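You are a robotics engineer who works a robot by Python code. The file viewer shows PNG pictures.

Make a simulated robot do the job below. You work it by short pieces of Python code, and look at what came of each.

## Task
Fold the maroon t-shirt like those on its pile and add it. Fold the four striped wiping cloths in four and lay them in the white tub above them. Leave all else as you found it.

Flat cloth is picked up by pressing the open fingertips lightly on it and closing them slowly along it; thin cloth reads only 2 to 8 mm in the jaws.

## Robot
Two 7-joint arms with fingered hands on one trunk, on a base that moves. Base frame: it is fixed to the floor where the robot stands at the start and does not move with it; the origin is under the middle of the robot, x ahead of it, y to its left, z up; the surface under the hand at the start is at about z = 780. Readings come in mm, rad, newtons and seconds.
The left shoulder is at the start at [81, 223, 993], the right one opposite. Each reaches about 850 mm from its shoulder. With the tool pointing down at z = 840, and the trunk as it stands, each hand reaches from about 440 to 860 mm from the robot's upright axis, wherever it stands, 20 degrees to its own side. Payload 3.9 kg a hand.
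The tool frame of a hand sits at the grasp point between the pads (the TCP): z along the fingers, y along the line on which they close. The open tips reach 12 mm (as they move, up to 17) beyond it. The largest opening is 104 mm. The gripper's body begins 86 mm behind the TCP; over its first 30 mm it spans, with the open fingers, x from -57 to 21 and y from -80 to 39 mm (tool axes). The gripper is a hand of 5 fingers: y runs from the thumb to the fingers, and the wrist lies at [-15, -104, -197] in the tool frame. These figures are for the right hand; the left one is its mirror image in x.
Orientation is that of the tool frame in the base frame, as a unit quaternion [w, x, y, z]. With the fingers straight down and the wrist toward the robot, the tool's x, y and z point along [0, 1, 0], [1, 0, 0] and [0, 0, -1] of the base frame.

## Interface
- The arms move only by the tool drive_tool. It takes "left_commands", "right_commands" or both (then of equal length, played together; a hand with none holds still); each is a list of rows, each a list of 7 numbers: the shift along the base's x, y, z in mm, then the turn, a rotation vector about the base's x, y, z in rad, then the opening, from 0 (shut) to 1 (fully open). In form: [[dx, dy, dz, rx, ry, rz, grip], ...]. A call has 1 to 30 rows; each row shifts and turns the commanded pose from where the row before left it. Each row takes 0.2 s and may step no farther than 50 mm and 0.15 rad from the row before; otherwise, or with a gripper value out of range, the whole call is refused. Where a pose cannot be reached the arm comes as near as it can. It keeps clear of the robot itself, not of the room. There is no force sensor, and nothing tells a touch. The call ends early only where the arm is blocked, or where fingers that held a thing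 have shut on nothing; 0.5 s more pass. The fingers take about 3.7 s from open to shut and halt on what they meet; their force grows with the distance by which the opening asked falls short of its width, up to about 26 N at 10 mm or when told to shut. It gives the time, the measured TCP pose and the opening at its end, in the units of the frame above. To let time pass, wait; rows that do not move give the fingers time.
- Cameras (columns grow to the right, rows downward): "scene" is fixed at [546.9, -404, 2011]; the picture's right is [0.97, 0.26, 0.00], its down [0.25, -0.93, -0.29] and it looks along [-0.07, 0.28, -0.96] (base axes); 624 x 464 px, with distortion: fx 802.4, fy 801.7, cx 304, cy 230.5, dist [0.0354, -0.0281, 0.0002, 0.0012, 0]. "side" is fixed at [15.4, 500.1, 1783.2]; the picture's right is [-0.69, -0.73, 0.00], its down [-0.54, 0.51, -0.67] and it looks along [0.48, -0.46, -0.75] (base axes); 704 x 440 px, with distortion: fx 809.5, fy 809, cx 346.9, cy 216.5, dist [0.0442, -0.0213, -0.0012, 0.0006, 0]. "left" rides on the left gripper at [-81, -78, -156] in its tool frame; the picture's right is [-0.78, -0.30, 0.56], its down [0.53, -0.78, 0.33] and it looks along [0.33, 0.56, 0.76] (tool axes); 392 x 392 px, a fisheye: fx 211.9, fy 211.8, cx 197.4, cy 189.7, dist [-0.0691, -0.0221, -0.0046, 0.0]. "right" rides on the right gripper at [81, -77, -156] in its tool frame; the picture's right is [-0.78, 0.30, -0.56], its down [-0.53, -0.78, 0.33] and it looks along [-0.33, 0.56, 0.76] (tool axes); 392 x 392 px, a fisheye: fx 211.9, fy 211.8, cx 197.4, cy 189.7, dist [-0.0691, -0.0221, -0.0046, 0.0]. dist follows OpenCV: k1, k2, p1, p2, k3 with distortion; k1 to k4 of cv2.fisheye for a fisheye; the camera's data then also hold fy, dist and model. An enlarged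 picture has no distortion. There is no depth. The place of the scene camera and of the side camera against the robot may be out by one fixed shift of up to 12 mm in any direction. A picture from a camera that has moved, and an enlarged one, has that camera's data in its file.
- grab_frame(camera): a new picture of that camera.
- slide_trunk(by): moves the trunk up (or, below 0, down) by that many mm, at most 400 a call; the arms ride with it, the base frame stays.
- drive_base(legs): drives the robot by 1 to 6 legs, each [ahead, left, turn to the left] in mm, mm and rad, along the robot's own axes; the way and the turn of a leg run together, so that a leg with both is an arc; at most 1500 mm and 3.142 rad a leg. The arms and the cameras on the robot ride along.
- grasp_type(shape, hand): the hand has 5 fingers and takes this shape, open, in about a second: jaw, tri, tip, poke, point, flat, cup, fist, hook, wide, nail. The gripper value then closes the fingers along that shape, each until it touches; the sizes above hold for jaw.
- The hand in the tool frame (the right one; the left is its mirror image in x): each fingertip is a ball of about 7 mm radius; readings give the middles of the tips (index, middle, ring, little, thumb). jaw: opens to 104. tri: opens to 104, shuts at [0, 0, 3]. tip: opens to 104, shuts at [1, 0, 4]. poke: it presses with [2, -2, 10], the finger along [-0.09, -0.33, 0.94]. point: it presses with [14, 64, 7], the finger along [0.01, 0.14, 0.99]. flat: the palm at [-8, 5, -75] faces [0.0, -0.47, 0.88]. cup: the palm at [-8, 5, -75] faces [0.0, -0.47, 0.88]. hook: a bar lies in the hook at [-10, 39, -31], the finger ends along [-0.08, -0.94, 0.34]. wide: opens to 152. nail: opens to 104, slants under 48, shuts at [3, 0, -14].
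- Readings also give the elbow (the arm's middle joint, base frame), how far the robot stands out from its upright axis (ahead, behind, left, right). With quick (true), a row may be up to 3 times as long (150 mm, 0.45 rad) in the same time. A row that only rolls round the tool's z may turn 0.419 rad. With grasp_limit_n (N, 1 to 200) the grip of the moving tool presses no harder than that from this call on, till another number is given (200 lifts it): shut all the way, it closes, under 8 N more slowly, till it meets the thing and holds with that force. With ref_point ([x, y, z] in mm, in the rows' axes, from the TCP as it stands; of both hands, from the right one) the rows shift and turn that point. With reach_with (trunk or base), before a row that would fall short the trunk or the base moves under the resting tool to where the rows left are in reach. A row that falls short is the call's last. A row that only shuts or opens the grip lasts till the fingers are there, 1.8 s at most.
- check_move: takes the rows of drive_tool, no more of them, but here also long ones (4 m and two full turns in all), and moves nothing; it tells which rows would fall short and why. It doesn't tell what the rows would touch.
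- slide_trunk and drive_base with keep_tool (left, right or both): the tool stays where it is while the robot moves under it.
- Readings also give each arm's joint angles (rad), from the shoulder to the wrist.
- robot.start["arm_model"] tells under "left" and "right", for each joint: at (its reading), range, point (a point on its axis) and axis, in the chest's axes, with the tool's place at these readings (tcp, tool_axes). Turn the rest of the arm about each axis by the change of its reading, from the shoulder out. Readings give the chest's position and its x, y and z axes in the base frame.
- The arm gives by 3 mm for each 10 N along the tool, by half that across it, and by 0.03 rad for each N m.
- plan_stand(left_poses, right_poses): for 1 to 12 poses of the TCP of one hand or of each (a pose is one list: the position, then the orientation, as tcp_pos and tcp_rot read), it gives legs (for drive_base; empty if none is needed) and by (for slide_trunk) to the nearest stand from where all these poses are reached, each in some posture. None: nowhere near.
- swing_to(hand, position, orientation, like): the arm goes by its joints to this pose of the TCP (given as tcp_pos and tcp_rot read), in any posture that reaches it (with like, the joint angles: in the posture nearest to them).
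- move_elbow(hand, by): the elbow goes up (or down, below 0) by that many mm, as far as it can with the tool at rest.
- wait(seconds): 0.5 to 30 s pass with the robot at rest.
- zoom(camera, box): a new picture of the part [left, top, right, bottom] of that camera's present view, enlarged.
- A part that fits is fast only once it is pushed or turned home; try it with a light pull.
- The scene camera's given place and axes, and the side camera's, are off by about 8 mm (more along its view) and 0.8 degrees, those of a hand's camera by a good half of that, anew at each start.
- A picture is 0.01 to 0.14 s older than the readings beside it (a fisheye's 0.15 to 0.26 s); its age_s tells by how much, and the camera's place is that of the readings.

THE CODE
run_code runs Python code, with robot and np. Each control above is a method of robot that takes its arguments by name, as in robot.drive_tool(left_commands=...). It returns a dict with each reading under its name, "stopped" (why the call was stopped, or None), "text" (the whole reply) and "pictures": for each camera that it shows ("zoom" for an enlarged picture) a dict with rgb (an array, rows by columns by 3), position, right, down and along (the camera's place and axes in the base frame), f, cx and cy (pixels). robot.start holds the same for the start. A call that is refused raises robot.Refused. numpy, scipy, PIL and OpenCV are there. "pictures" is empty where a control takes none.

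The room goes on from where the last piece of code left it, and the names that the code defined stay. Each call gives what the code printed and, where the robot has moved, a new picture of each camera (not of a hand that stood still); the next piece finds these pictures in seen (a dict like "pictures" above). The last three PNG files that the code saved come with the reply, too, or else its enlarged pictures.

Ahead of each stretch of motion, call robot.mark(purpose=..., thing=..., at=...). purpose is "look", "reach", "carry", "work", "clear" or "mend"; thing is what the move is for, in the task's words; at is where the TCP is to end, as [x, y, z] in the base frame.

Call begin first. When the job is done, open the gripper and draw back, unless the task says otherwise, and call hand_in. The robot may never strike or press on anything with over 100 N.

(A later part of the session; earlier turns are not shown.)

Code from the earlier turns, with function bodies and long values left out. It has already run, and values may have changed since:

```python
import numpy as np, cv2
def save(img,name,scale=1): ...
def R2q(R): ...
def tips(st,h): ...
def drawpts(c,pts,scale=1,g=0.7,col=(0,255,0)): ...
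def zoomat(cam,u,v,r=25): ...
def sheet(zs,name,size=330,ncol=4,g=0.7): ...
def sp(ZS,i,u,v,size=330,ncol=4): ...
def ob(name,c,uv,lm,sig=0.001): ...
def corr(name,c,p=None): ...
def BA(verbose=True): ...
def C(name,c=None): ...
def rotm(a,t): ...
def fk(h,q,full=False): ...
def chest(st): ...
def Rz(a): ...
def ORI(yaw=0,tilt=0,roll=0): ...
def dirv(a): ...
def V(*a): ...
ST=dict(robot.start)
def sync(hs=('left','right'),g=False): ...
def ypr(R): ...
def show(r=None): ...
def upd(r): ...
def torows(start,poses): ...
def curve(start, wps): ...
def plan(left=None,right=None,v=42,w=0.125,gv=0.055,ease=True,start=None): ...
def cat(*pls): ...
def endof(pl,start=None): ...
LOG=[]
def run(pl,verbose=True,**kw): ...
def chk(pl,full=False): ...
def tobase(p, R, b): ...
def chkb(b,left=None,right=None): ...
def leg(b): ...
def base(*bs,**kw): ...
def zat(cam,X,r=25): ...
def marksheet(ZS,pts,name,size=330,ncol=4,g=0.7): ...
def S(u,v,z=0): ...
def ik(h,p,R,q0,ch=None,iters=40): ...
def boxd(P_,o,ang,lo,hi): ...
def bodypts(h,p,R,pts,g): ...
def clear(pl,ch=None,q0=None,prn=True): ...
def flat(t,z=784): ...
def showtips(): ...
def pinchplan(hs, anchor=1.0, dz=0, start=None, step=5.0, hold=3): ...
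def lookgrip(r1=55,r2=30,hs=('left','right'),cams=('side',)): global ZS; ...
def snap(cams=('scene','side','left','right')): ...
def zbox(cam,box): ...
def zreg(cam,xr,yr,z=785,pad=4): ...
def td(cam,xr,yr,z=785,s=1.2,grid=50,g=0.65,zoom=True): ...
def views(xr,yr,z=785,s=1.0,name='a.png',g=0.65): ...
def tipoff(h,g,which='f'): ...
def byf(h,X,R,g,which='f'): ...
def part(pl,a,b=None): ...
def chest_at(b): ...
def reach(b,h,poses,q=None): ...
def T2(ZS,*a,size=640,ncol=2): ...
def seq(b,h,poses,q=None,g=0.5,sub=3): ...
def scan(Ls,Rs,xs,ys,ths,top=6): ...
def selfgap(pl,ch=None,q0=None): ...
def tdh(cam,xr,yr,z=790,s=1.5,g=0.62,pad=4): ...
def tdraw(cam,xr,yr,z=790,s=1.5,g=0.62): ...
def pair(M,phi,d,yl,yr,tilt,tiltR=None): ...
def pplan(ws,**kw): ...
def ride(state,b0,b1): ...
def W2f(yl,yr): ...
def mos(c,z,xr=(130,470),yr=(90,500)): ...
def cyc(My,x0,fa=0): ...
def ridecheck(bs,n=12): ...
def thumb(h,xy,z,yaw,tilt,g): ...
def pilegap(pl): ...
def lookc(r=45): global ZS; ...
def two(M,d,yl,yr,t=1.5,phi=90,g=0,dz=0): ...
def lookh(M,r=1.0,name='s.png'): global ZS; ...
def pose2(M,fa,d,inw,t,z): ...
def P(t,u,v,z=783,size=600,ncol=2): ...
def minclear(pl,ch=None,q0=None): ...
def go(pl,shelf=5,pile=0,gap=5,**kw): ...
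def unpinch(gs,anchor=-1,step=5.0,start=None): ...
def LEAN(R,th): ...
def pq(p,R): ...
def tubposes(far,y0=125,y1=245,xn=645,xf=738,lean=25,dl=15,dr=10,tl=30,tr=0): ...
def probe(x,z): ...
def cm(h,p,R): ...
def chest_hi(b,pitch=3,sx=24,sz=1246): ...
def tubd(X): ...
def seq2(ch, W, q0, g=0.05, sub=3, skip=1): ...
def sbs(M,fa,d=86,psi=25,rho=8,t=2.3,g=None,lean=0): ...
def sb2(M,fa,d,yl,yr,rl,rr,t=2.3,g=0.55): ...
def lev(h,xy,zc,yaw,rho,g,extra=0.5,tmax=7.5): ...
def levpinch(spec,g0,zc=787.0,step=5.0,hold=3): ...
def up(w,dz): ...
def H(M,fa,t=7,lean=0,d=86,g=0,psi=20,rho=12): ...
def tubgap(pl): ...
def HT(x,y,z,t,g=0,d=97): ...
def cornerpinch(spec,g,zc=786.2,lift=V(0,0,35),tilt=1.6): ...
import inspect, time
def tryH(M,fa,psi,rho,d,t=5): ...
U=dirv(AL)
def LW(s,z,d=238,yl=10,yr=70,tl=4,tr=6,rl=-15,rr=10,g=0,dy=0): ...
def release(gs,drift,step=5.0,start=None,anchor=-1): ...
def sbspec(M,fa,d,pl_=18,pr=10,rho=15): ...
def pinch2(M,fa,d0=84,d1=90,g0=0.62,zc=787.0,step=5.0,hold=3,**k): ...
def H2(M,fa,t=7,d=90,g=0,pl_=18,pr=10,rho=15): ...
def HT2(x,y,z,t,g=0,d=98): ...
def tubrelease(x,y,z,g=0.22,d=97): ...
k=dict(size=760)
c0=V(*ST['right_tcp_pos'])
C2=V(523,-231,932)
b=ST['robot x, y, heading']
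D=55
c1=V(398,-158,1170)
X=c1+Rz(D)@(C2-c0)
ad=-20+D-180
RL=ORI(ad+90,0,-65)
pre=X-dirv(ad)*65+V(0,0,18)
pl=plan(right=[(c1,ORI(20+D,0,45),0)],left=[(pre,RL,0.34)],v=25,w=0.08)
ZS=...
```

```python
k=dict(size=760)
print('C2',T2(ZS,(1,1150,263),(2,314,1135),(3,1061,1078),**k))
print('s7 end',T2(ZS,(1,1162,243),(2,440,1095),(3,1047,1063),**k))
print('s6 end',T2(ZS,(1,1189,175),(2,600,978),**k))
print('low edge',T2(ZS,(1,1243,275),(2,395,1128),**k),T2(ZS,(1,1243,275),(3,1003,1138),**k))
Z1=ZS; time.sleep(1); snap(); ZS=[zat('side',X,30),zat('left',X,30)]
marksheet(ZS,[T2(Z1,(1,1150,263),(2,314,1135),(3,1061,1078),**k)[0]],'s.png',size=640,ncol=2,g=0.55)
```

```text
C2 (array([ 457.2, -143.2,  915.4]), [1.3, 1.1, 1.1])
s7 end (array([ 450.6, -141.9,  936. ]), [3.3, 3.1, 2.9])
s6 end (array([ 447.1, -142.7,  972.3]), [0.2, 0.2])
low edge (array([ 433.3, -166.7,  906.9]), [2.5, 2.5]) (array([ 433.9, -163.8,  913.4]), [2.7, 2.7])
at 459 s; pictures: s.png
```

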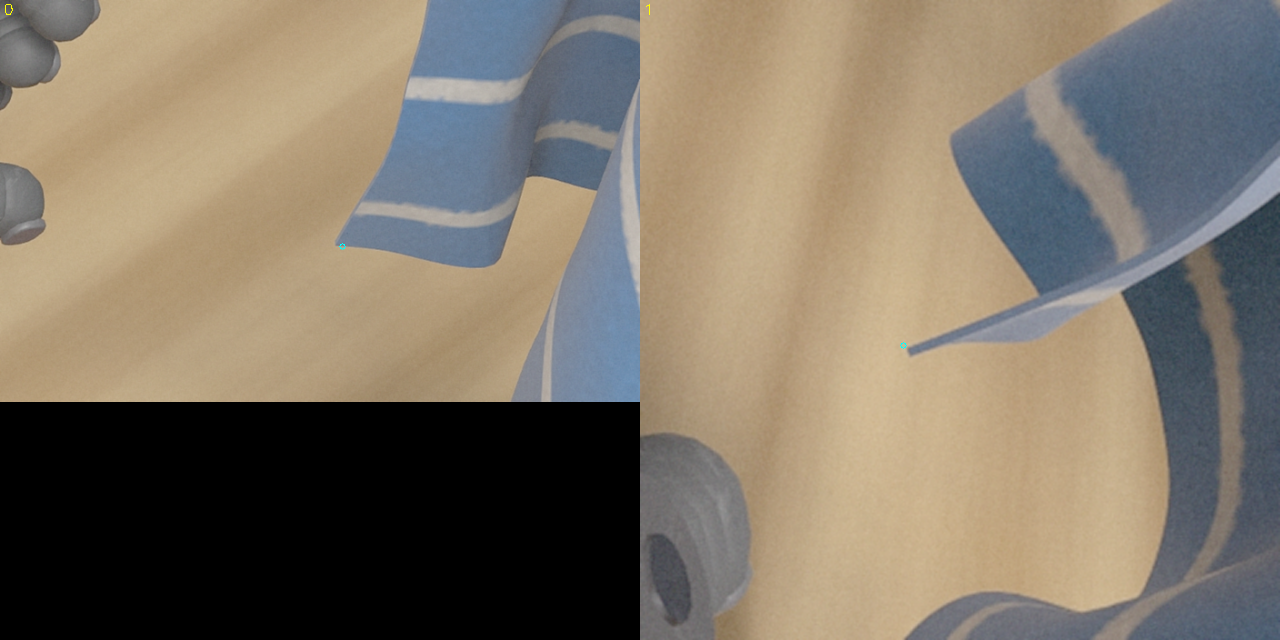

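```python
ad=-138; RL=ORI(ad+90,0,-66); T=V(443,-150,930)
p1=plan(left=[(T-dirv(ad)*38+V(0,0,3),RL,0.3),(T,RL,0.26)],v=[22,12])
p2=pinchplan(['left'],anchor=0,start=endof(p1),step=6,hold=3)
robot.mark(purpose='reach',thing='blue striped cloth',at=[float(x) for x in T])
if go(cat(p1,p2)):
    snap(); ZS=[zat('side',T,32),zat('left',T,45)]
    sheet(ZS,'s.png',size=640,ncol=2,g=0.55)
```

```text
rows 15 shelf,wall,pile [ 24. 218.  11.] self 134.0
t 465.3 stopped None base [-22.0, 53.9, -0.043] chest [19.1, 54.8, 1009.5]
  left [443.8, -149.5, 928.1] [-48.3   0.2 -65.9] w 0.0 cmd [ 443. -150.  930.] elb [380.0, 317.0, 920.0] q [1.534, 0.22, -1.183, 1.45, 1.997, -0.81, 0.545]
  right [399.4, -158.1, 1168.0] [75.   0.2 45.1] w 5.3 cmd [ 398. -158. 1170.] elb [280.0, -365.0, 1118.0] q [2.239, 0.661, -1.29, 1.016, 2.716, -2.002, -0.044]
at 466 s; pictures: scene, left, side, s.png
```

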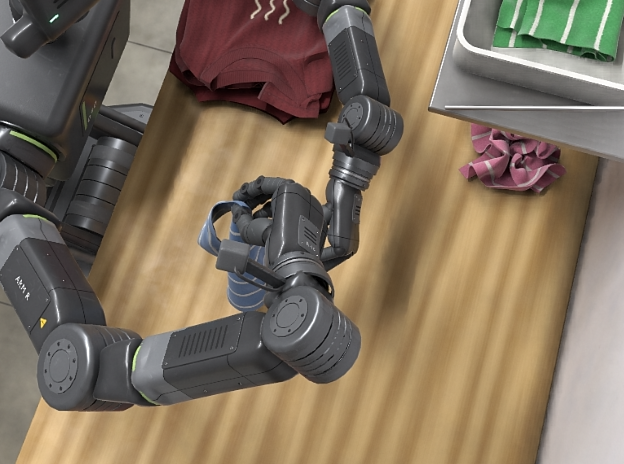

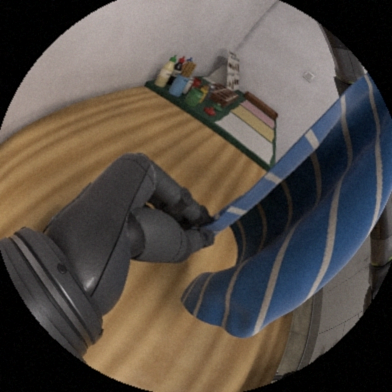

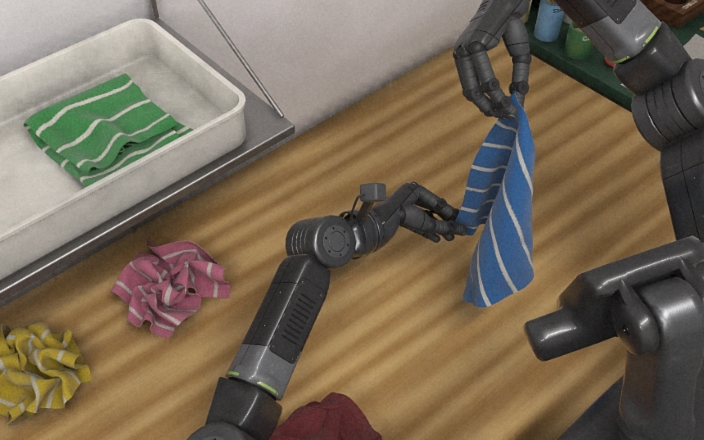

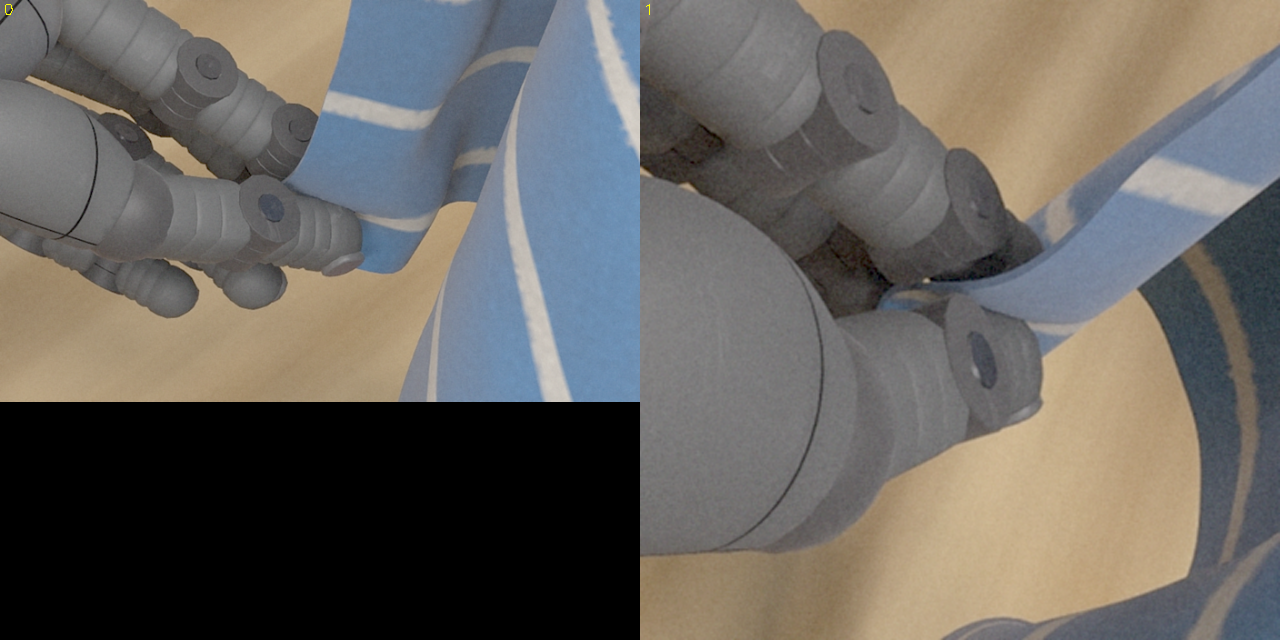

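```python
M0=V(402,-222,0)
w1=((V(425,-85,1005),ORI(-25,2,-45),0),(V(425,-235,1155),ORI(73,2,30),0))
w2=LW(0,1090,d=238,rr=12)
pl=pplan([w1,w2],v=32,w=0.1)
print([round(float(np.linalg.norm(a[0]-b_[0]))) for a,b_ in zip(pl['left'],pl['right'])])
lay=pplan([LW(17,1025,rr=6,d=240),LW(145,908,yl=15,yr=70,rr=-8,d=241),LW(232,858,yl=18,yr=70,tl=8,tr=12,rr=-18,d=242),LW(275,846,yl=18,yr=70,tl=10,tr=15,rr=-20,d=242)],v=30,start=endof(pl))
t=chk(cat(pl,lay)); print(t[:150])
if t.startswith('every'):
    robot.mark(purpose='work',thing='blue striped cloth',at=[float(x) for x in w2[0][0].round()])
    if go(pl):
        snap()
        ZS=[zat('right',V(*ST['right_tcp_pos'])+V(-10,15,-15),70),zat('left',M0+V(20,-30,1000),75),zat('left',V(*ST['left_tcp_pos'])+V(0,-5,-5),50),zat('right',M0+V(-20,30,1000),70)]
        sheet(ZS,'s.png',size=640,ncol=2,g=0.55)
```

```text
[237, 226, 219, 216, 214, 212, 211, 210, 212, 214, 218, 223, 229, 235, 238]
every row is in reach
left fingertips at the last pose, as now bent (base frame): [[588.0, 14.0, 842.0], [581.0, 30.0, 838.0], [573.0, 46.0, 837.0], [
rows 15 shelf,wall,pile [ 64. 281.  20.] self 137.0
t 469.3 stopped None base [-22.0, 53.9, -0.043] chest [18.3, 53.7, 1008.3]
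  left [344.2, -120.3, 1088.0] [ 10.1   4.1 -15. ] w 0.0 cmd [ 342.5 -118.9 1090. ] elb [266.0, 225.0, 1253.0] q [2.698, -0.072, -1.442, 1.607, 1.698, -1.625, 2.019]
  right [461.5, -322.7, 1088.0] [71.   5.8 12. ] w 5.3 cmd [ 461.5 -325.1 1090. ] elb [203.0, -424.0, 1132.0] q [2.505, 0.916, -1.864, 0.942, 2.56, -1.859, -0.908]
at 471 s; pictures: scene, right, left, side, s.png
```

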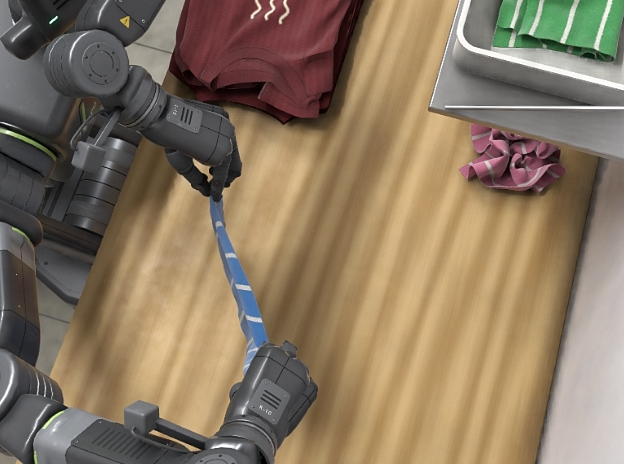

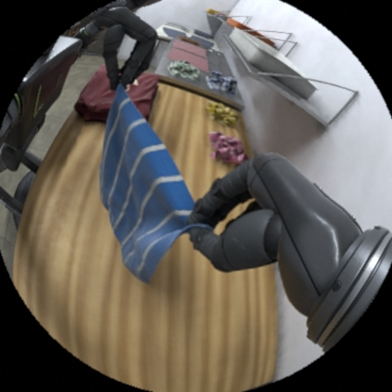

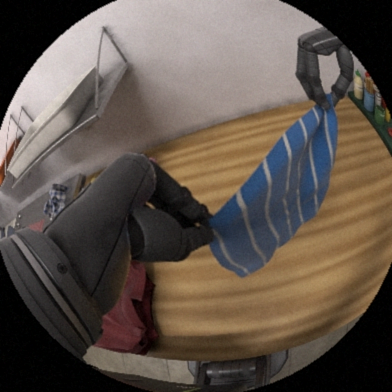

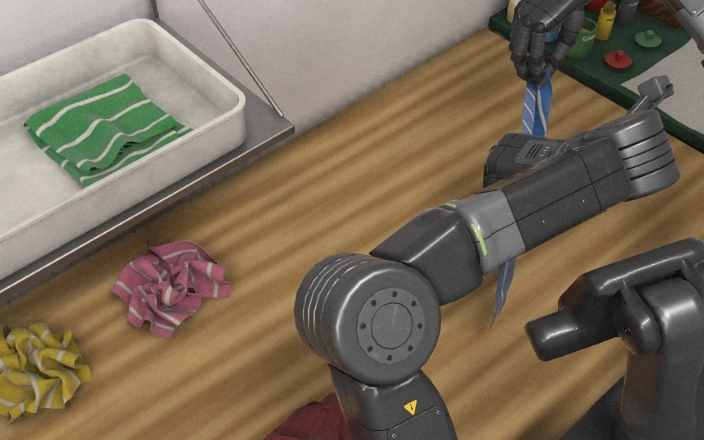

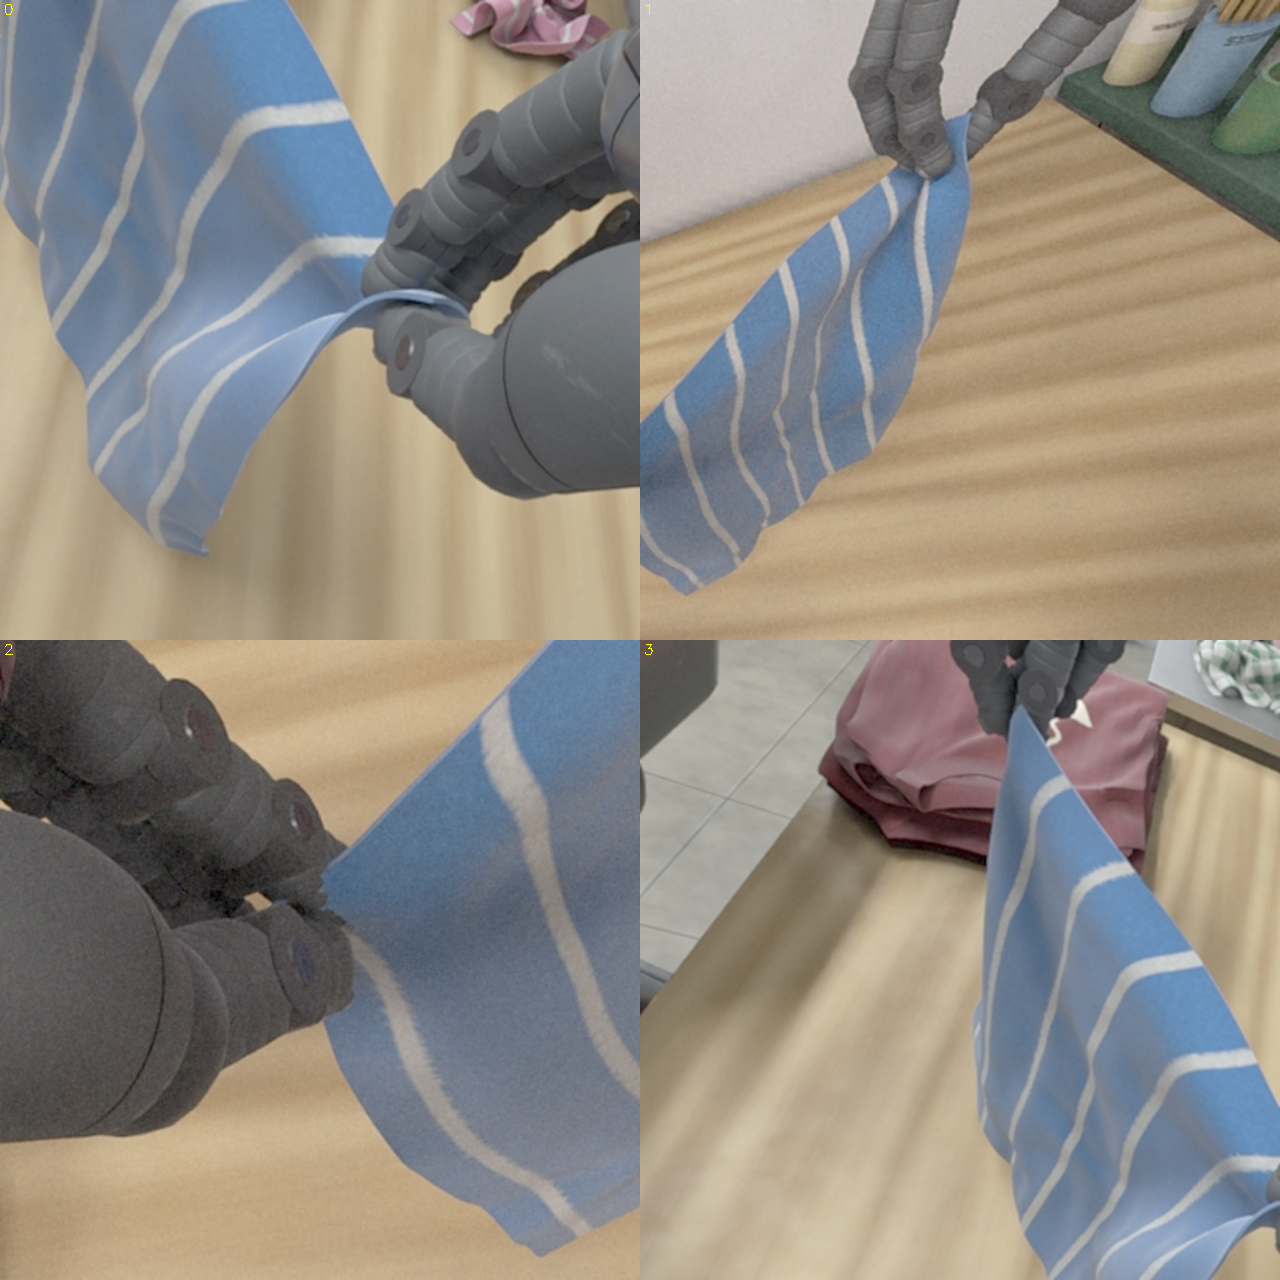

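```python
lay=pplan([LW(17,1025,rr=6,d=234),LW(145,908,yl=15,yr=72,rr=-6,d=234),LW(232,858,yl=18,yr=72,tl=8,tr=12,rr=-16,d=233),LW(275,846,yl=18,yr=72,tl=10,tr=15,rr=-18,d=233)],v=30)
robot.mark(purpose='work',thing='blue striped cloth',at=[float(x) for x in lay['left'][-1][0].round()])
if go(lay):
    snap(); views((330,760),(-380,60),s=1.75)
```

```text
rows 14 shelf,wall,pile [117. 125. 114.] self 164.0
t 474.4 stopped None base [-22.0, 53.9, -0.043] chest [19.5, 54.8, 1009.1]
  left [583.6, 15.1, 846.6] [ 18.3   9.9 -14.9] w 0.0 cmd [581.9  16.4 846. ] elb [366.0, 310.0, 1126.0] q [2.234, 0.195, -2.03, 1.733, 1.028, -1.22, 2.152]
  right [698.3, -183.6, 843.6] [ 72.7  14.9 -18.3] w 5.3 cmd [ 698.4 -185.4  846. ] elb [307.0, -365.0, 1020.0] q [1.894, 0.66, -1.735, 0.958, 2.466, -0.864, -1.412]
at 475 s; pictures: scene, right, left, side, a.png
```

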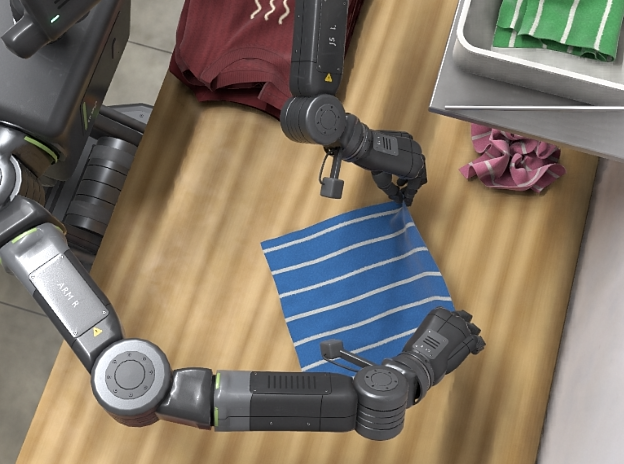

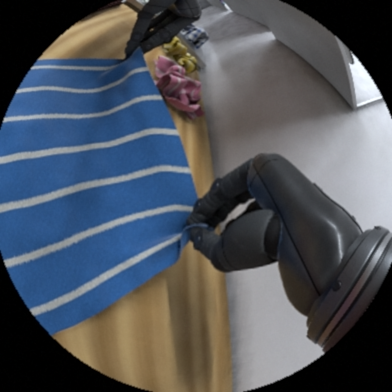

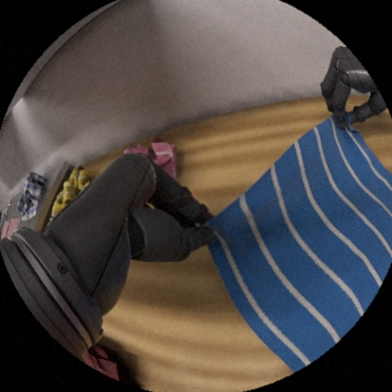

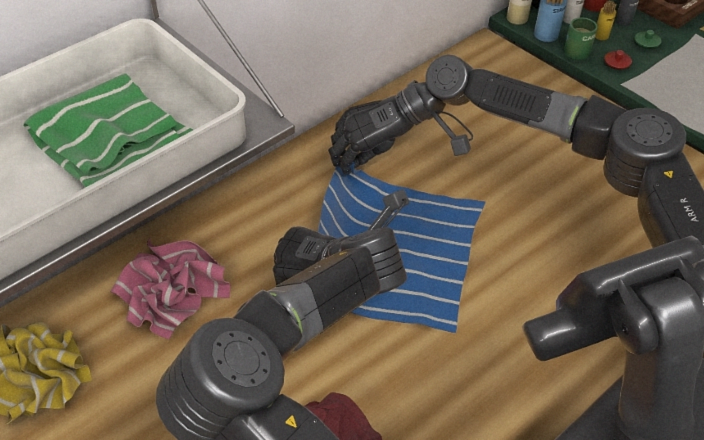

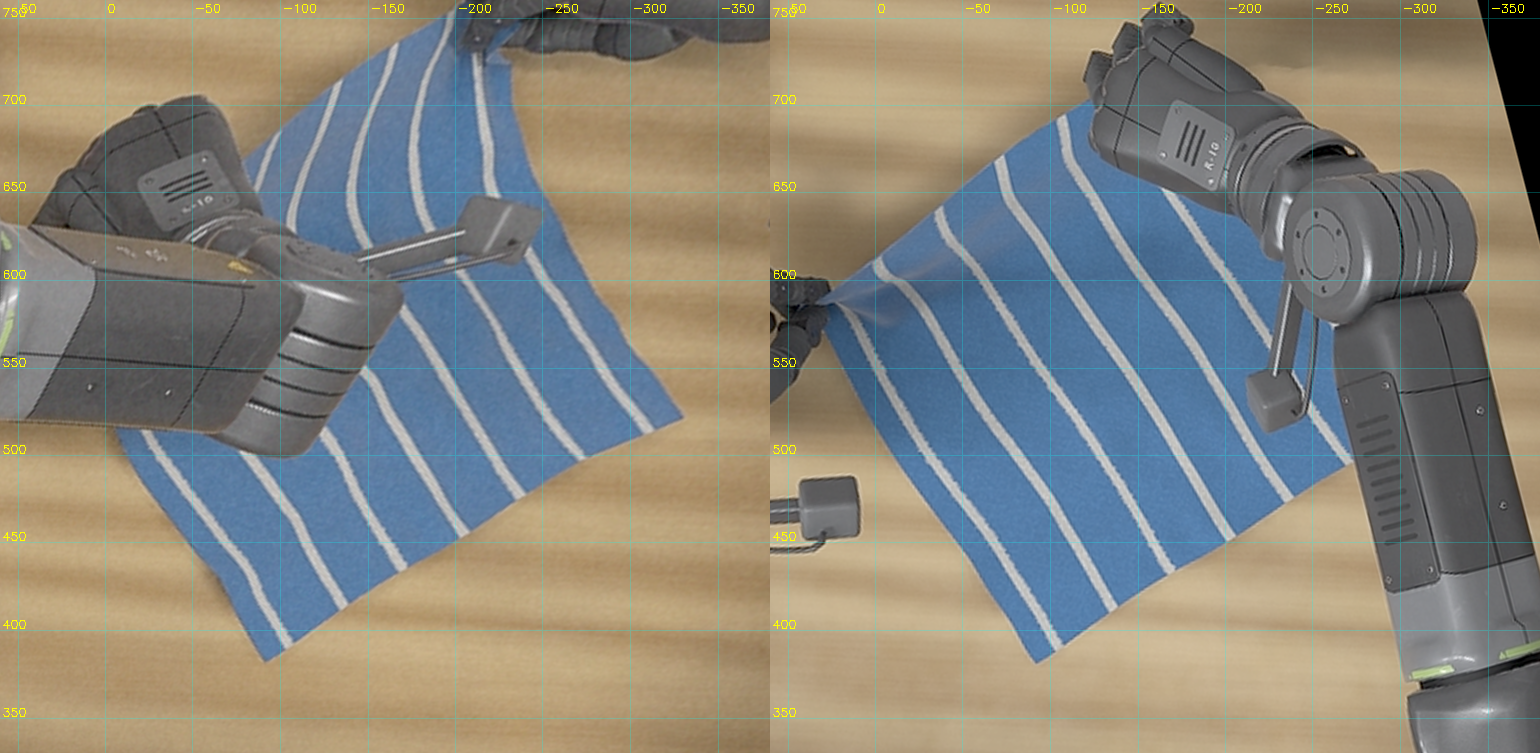

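```python
fo=pplan([LW(236,872,yl=19,yr=78,tl=11,tr=13,rr=-18,d=233,dy=-3),LW(182,880,yl=20,yr=84,tl=13,tr=10,rr=-18,d=233,dy=-6),LW(123,860,yl=21,yr=90,tl=15,tr=7,rr=-18,d=233,dy=-9),LW(79,824,yl=22,yr=95,tl=16,tr=5,rr=-18,d=233,dy=-11),LW(61,808,yl=22,yr=96,tl=16,tr=5,rr=-18,d=233,dy=-11)],v=22)
robot.mark(purpose='work',thing='blue striped cloth',at=[float(x) for x in fo['left'][-1][0].round()])
if go(fo):
    snap(); views((320,680),(-370,10),s=2.0)
    ZS=[zat(h,V(*ST[h+'_tcp_pos'][:2],790),62) for h in('left','right')]; sheet(ZS,'s.png',size=700,ncol=2,g=0.6)
```

```text
rows 13 shelf,wall,pile [119. 131. 119.] self 108.0
t 477.6 stopped None base [-22.0, 53.9, -0.043] chest [17.8, 53.4, 1010.3]
  left [402.6, -99.9, 806.3] [ 21.5  15.8 -14.8] w 0.0 cmd [ 402.1 -100.1  808. ] elb [373.0, 169.0, 1025.0] q [1.894, -0.232, -1.756, 1.855, 0.836, -1.951, 2.485]
  right [519.7, -300.7, 806.2] [ 96.    5.  -18.3] w 5.0 cmd [ 518.6 -301.9  808. ] elb [183.9, -465.0, 1012.0] q [1.897, 1.148, -1.73, 1.405, 2.37, -1.196, -1.74]
at 478 s; pictures: scene, right, left, side, a.png, s.png
```

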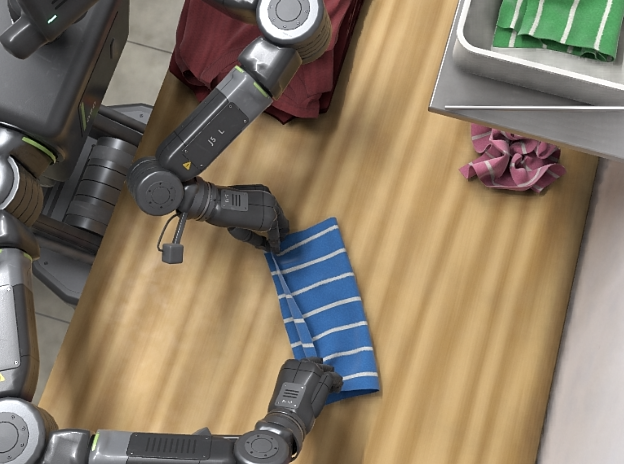

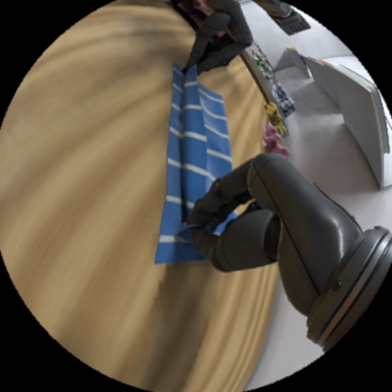

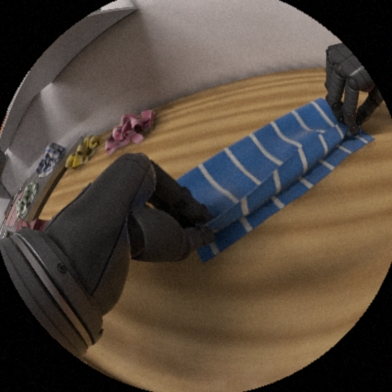

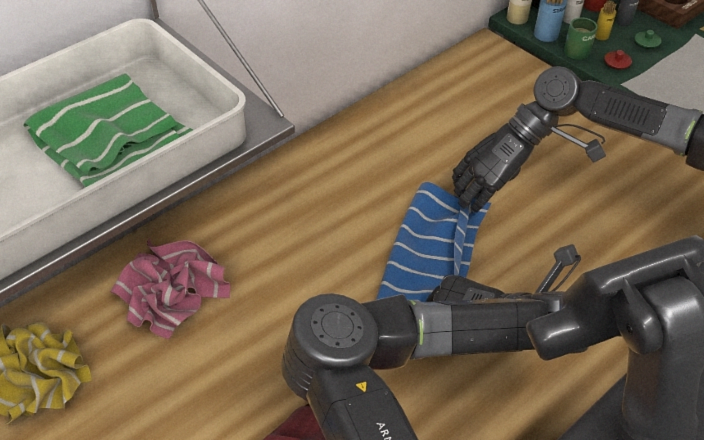

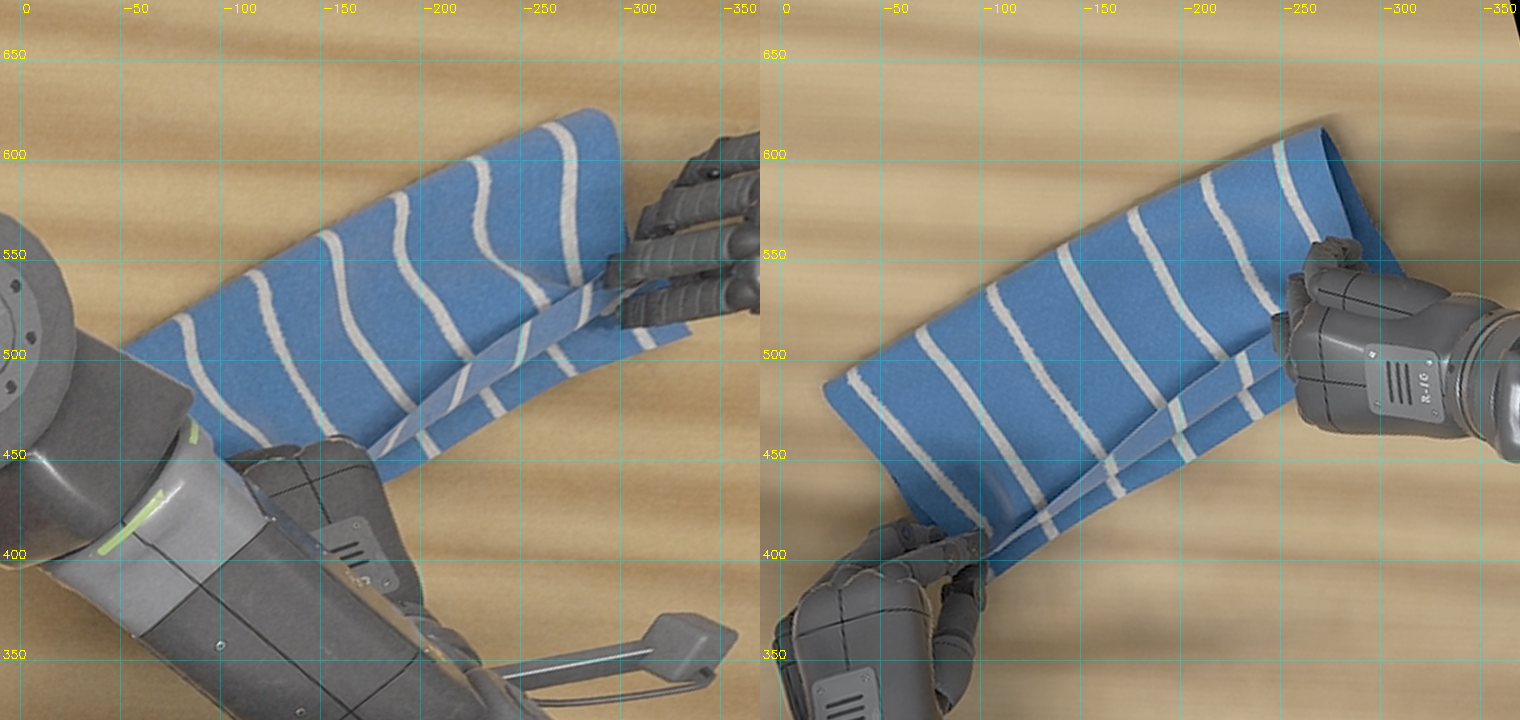

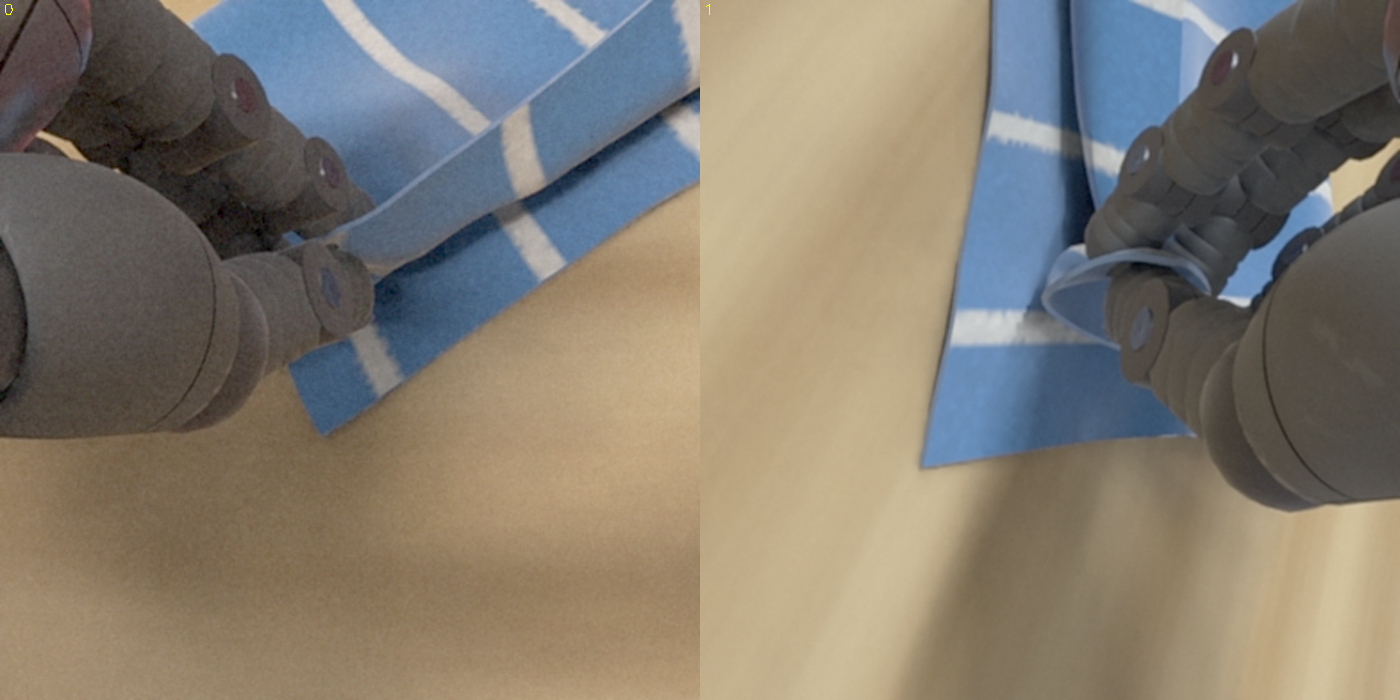

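```python
p1=release({'left':0.28,'right':0.28},{'left':-U*10+V(0,0,-1),'right':-U*12+V(0,0,1)})
n=len(p1['left']); p1['left']=[(p,ORI(22-4*(i+1)/n,16-7*(i+1)/n,-15),g) for i,(p,R,g) in enumerate(p1['left'])]
e=endof(p1)
wa=((e['left'][0]-U*10+V(0,0,22),ORI(10,6,-15),0.34),(e['right'][0]-U*12-dirv(120)*8+V(0,0,24),ORI(88,5,-16),0.34))
wb=((V(440,-85,868),ORI(-21,5,-16),0.48),(V(510,-290,868),ORI(25,5,0),0.48))
p2=pplan([wa,wb],start=e,v=35,w=0.14)
robot.mark(purpose='clear',thing='blue striped cloth',at=[float(x) for x in wb[0][0]])
if go(cat(p1,p2)):
    snap(); views((320,680),(-370,10),s=2.0)
    save(np.hstack([tdh('left',(340,660),(-360,0),z=786,s=2.1),tdh('right',(340,660),(-360,0),z=786,s=2.1)]),'s.png')
```

```text
rows 16 shelf,wall,pile [155. 289.  98.] self 111.0
t 481.8 stopped None base [-22.0, 53.9, -0.043] chest [18.6, 54.2, 1008.6]
  left [440.5, -84.9, 865.9] [-21.1   5.  -16. ] w 49.0 cmd [440. -85. 868.] elb [388.0, 325.0, 1028.0] q [1.894, 0.25, -1.51, 1.963, 0.969, -1.262, 1.576]
  right [511.5, -289.5, 864.9] [25.1  4.8 -0.3] w 49.0 cmd [ 510. -290.  868.] elb [133.0, -482.0, 1037.0] q [2.22, 1.293, -1.878, 1.864, 1.628, -0.895, 0.098]
at 482 s; pictures: scene, right, left, side, a.png, s.png
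```

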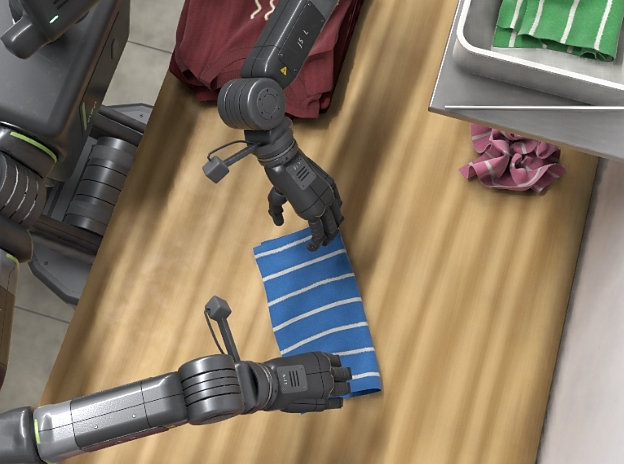

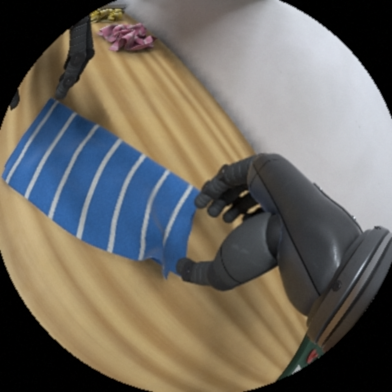

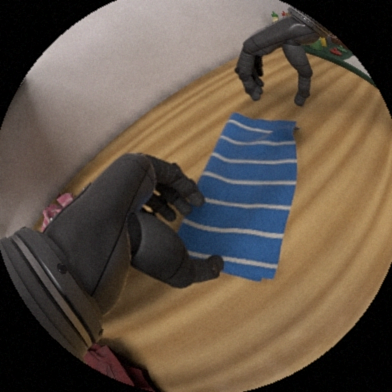

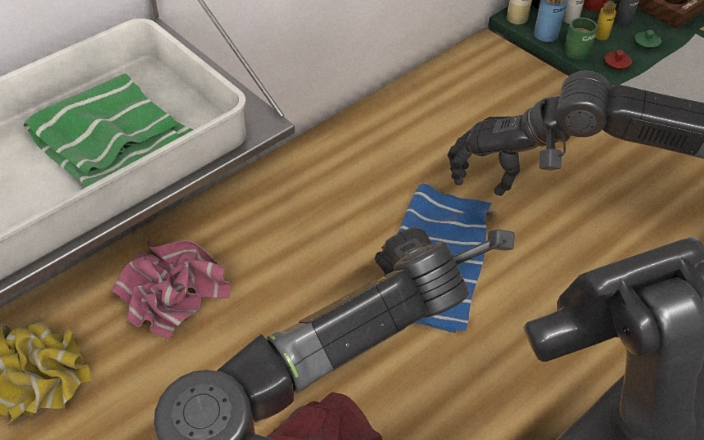

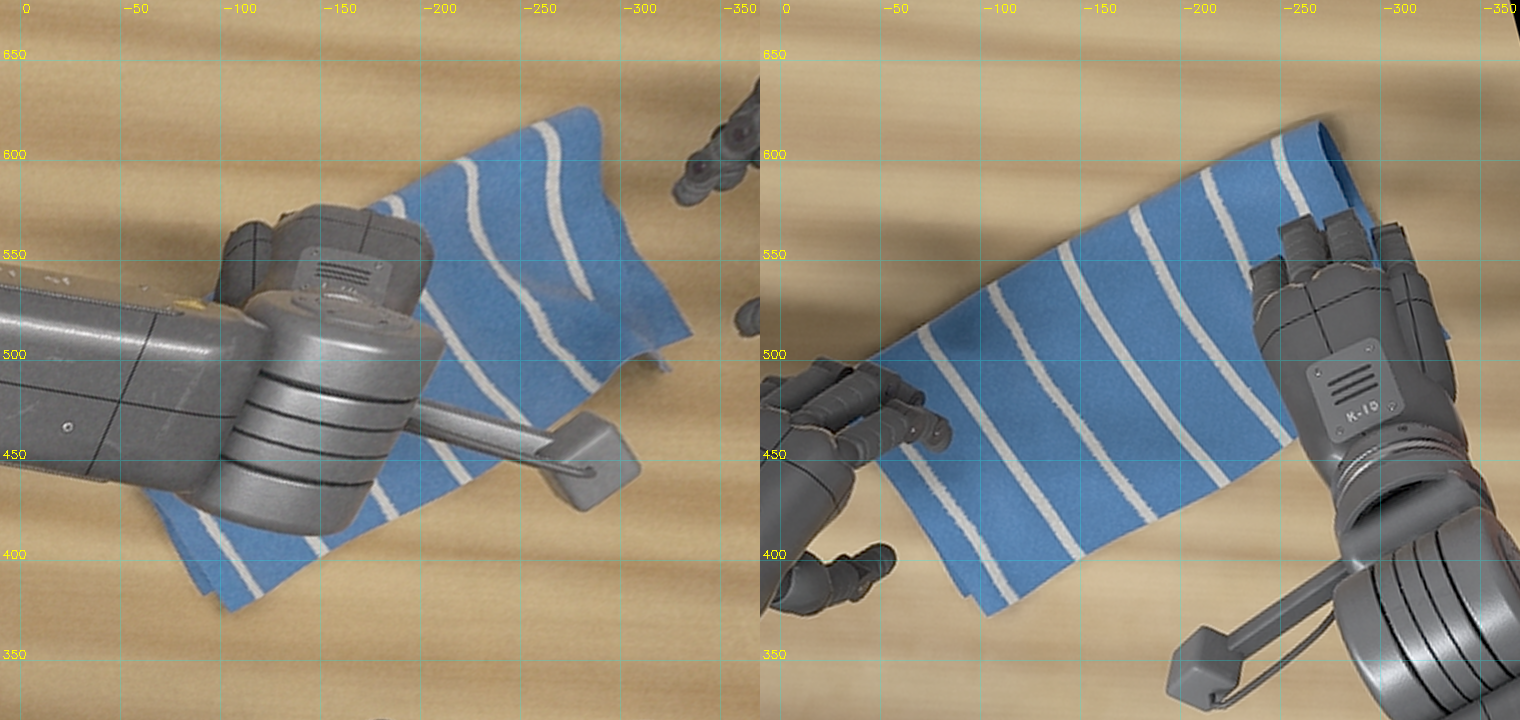

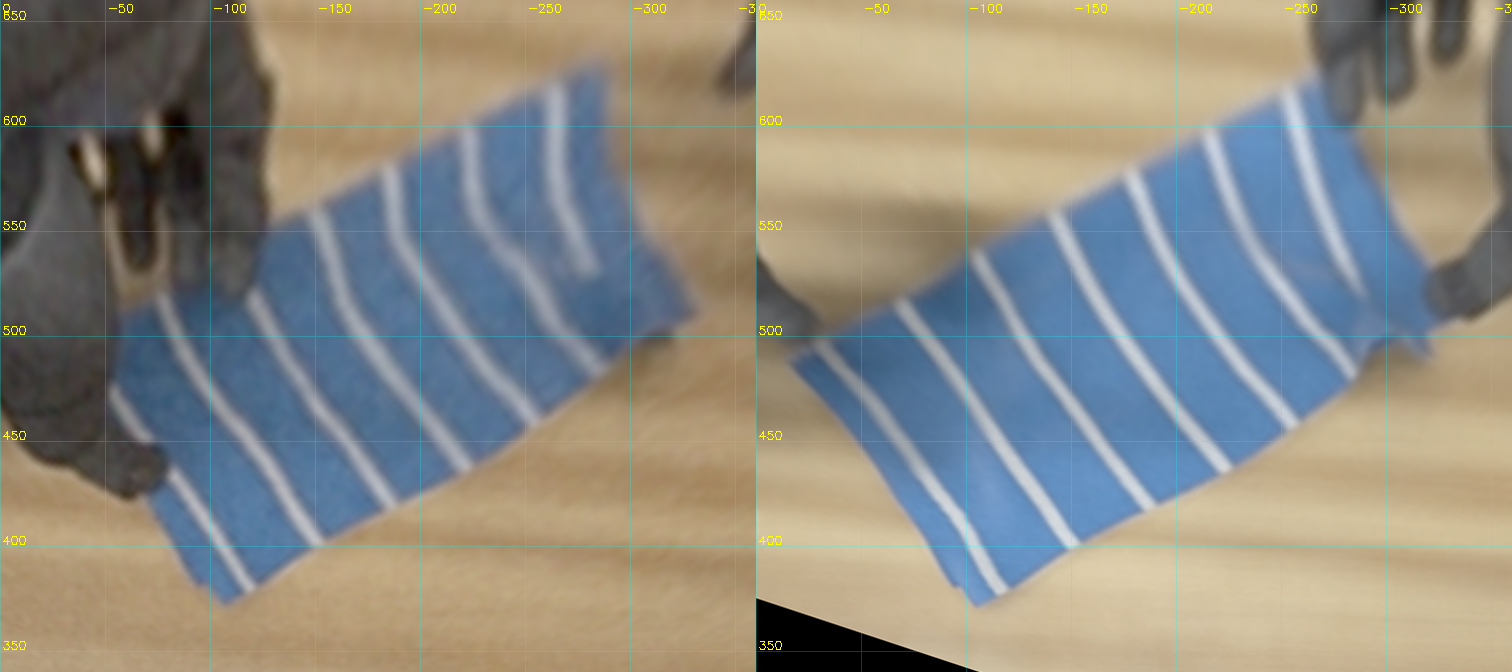

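```python
def second(Mg,fa,d0=84,d1=90,**k):
    s=sbspec(Mg,fa,d0,**k); w0={h:lev(h,s[h][0],787,s[h][1],s[h][2],0.62) for h in s}
    pa=plan(left=[(w0['left'][0]+dirv(fa+90)*6+V(0,0,40),w0['left'][1],0.62),up(w0['left'],10),w0['left']],right=[(w0['right'][0]-dirv(fa+90)*4+V(0,0,40),w0['right'][1],0.62),up(w0['right'],10),w0['right']],v=[35,16,6],w=0.14)
    pb=pinch2(Mg,fa,d0=d0,d1=d1,**k)
    pc=pplan([H2((Mg[0],Mg[1]+1,832),fa+1,d=d1,**k)],start=endof(pb),v=14,ease=False)
    return cat(pa,pb,pc)
full=second(V(507,-176,0),-60)
robot.mark(purpose='work',thing='blue striped cloth',at=[507,-176,791])
if go(full):
    snap(); lookc(r=75)
```

```text
rows 33 shelf,wall,pile [ 41. 217.  34.] self 9.0
t 489.9 stopped None base [-22.0, 53.9, -0.043] chest [19.0, 54.3, 1009.5]
  left [545.6, -153.2, 828.6] [-77.5   6.8 -15. ] w 10.5 cmd [ 545.6 -151.8  832. ] elb [387.0, 219.0, 985.0] q [1.752, -0.075, -1.424, 0.84, 1.988, -1.045, -0.466]
  right [471.6, -196.6, 828.9] [-49.1   6.9  14.8] w 12.4 cmd [ 468.4 -198.2  832. ] elb [242.0, -424.0, 1059.0] q [2.112, 0.911, -1.901, 2.306, 0.887, -1.66, 2.283]
at 490 s; pictures: scene, right, left, side, s.png
```

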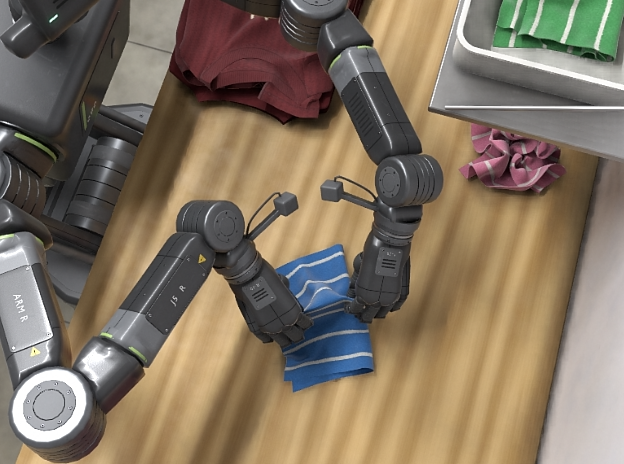

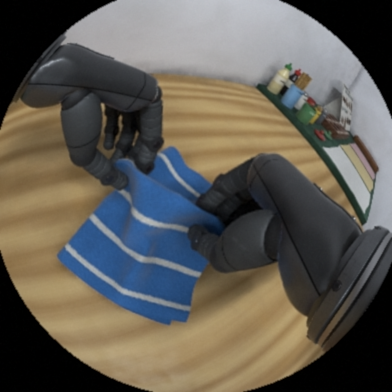

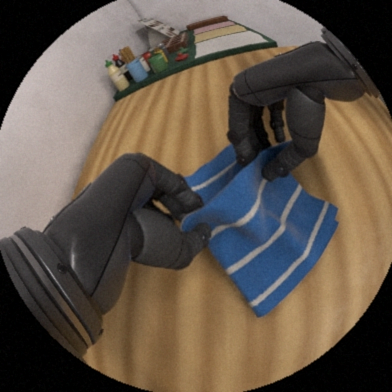

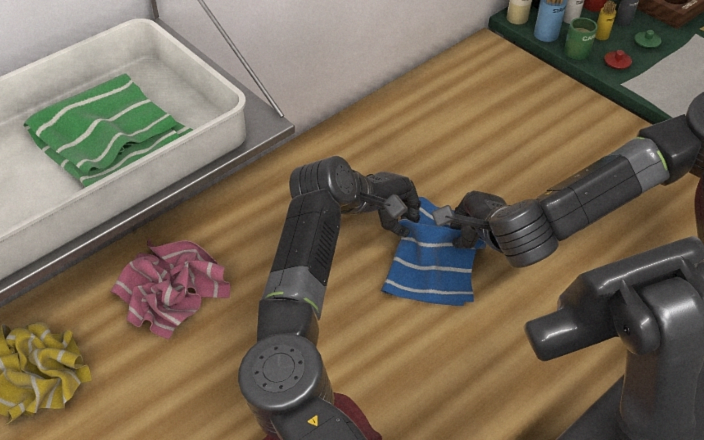

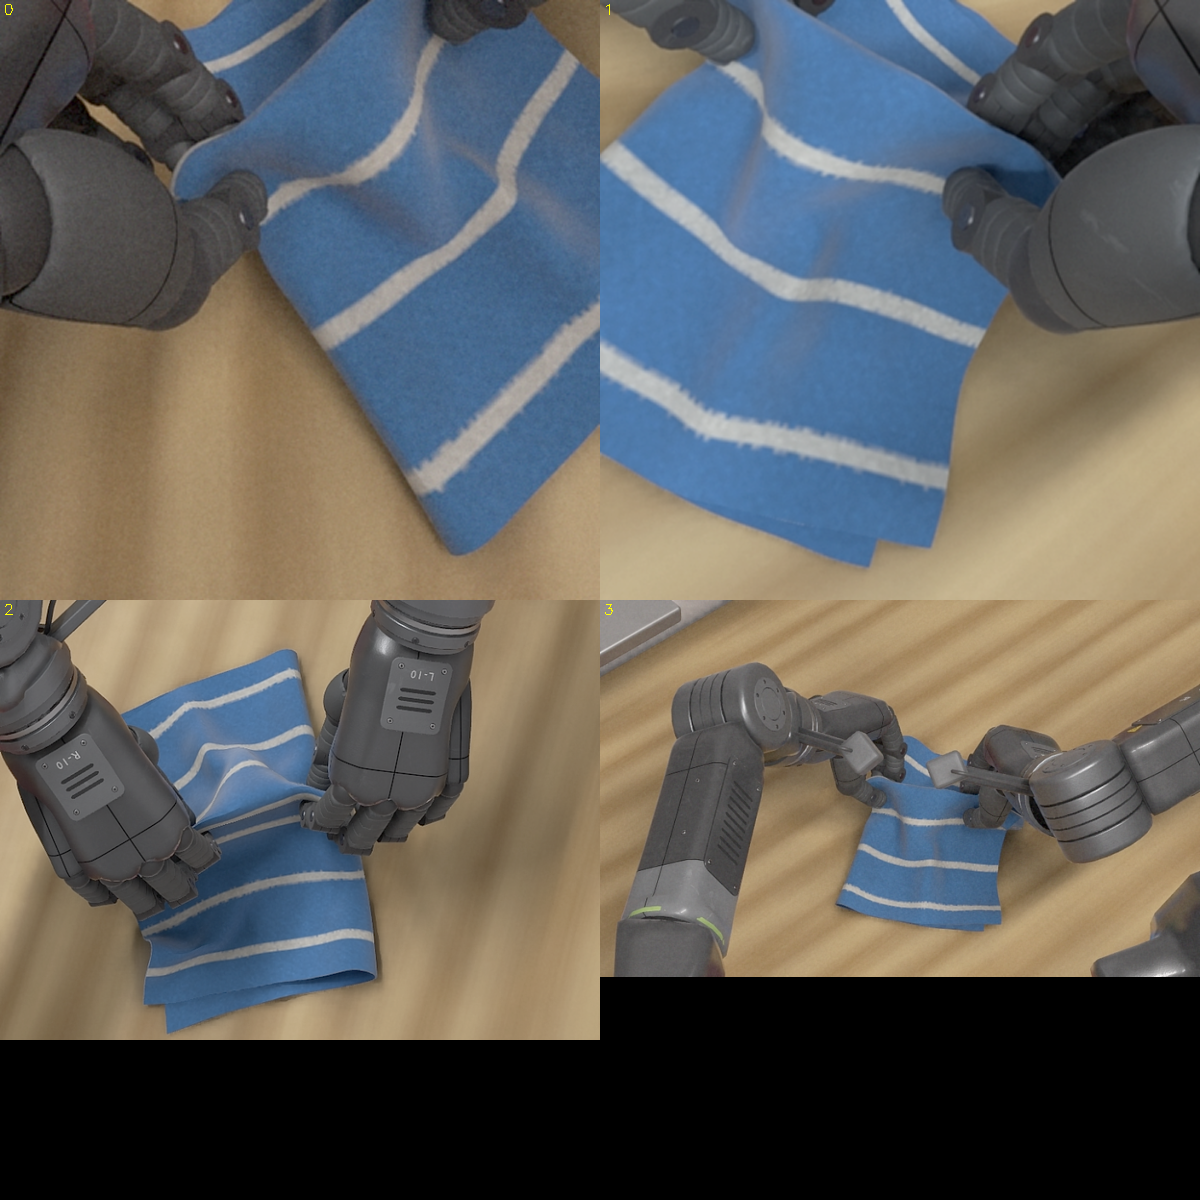

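```python
kk=dict(d=88)
pl=pplan([H2((497,-165,885),-52,**kk),H2((470,-135,952),-39,**kk),H2((446,-65,1005),-19,**kk),H2((440,25,1040),-2,**kk)],v=28,w=0.09)
robot.mark(purpose='carry',thing='blue striped cloth',at=[440,25,1290])
if go(pl):
    r=upd(robot.slide_trunk(by=250)); LOG.append(r); sync(); show()
    snap(); ZS=[zat('side',V(440,25,1220),75),zat('scene',V(440,0,1200),70),zat('left',V(440,25,1230),70),zat('right',V(440,25,1230),70)]
    sheet(ZS,'s.png',size=600,ncol=2,g=0.6)
```

```text
rows 14 shelf,wall,pile [  1. 232.  80.] self 19.0
NOT RUN: clearance {'left': array([3, 0, 0]), 'right': array([13,  0, 13])}
at 490 s; pictures: scene, side
```

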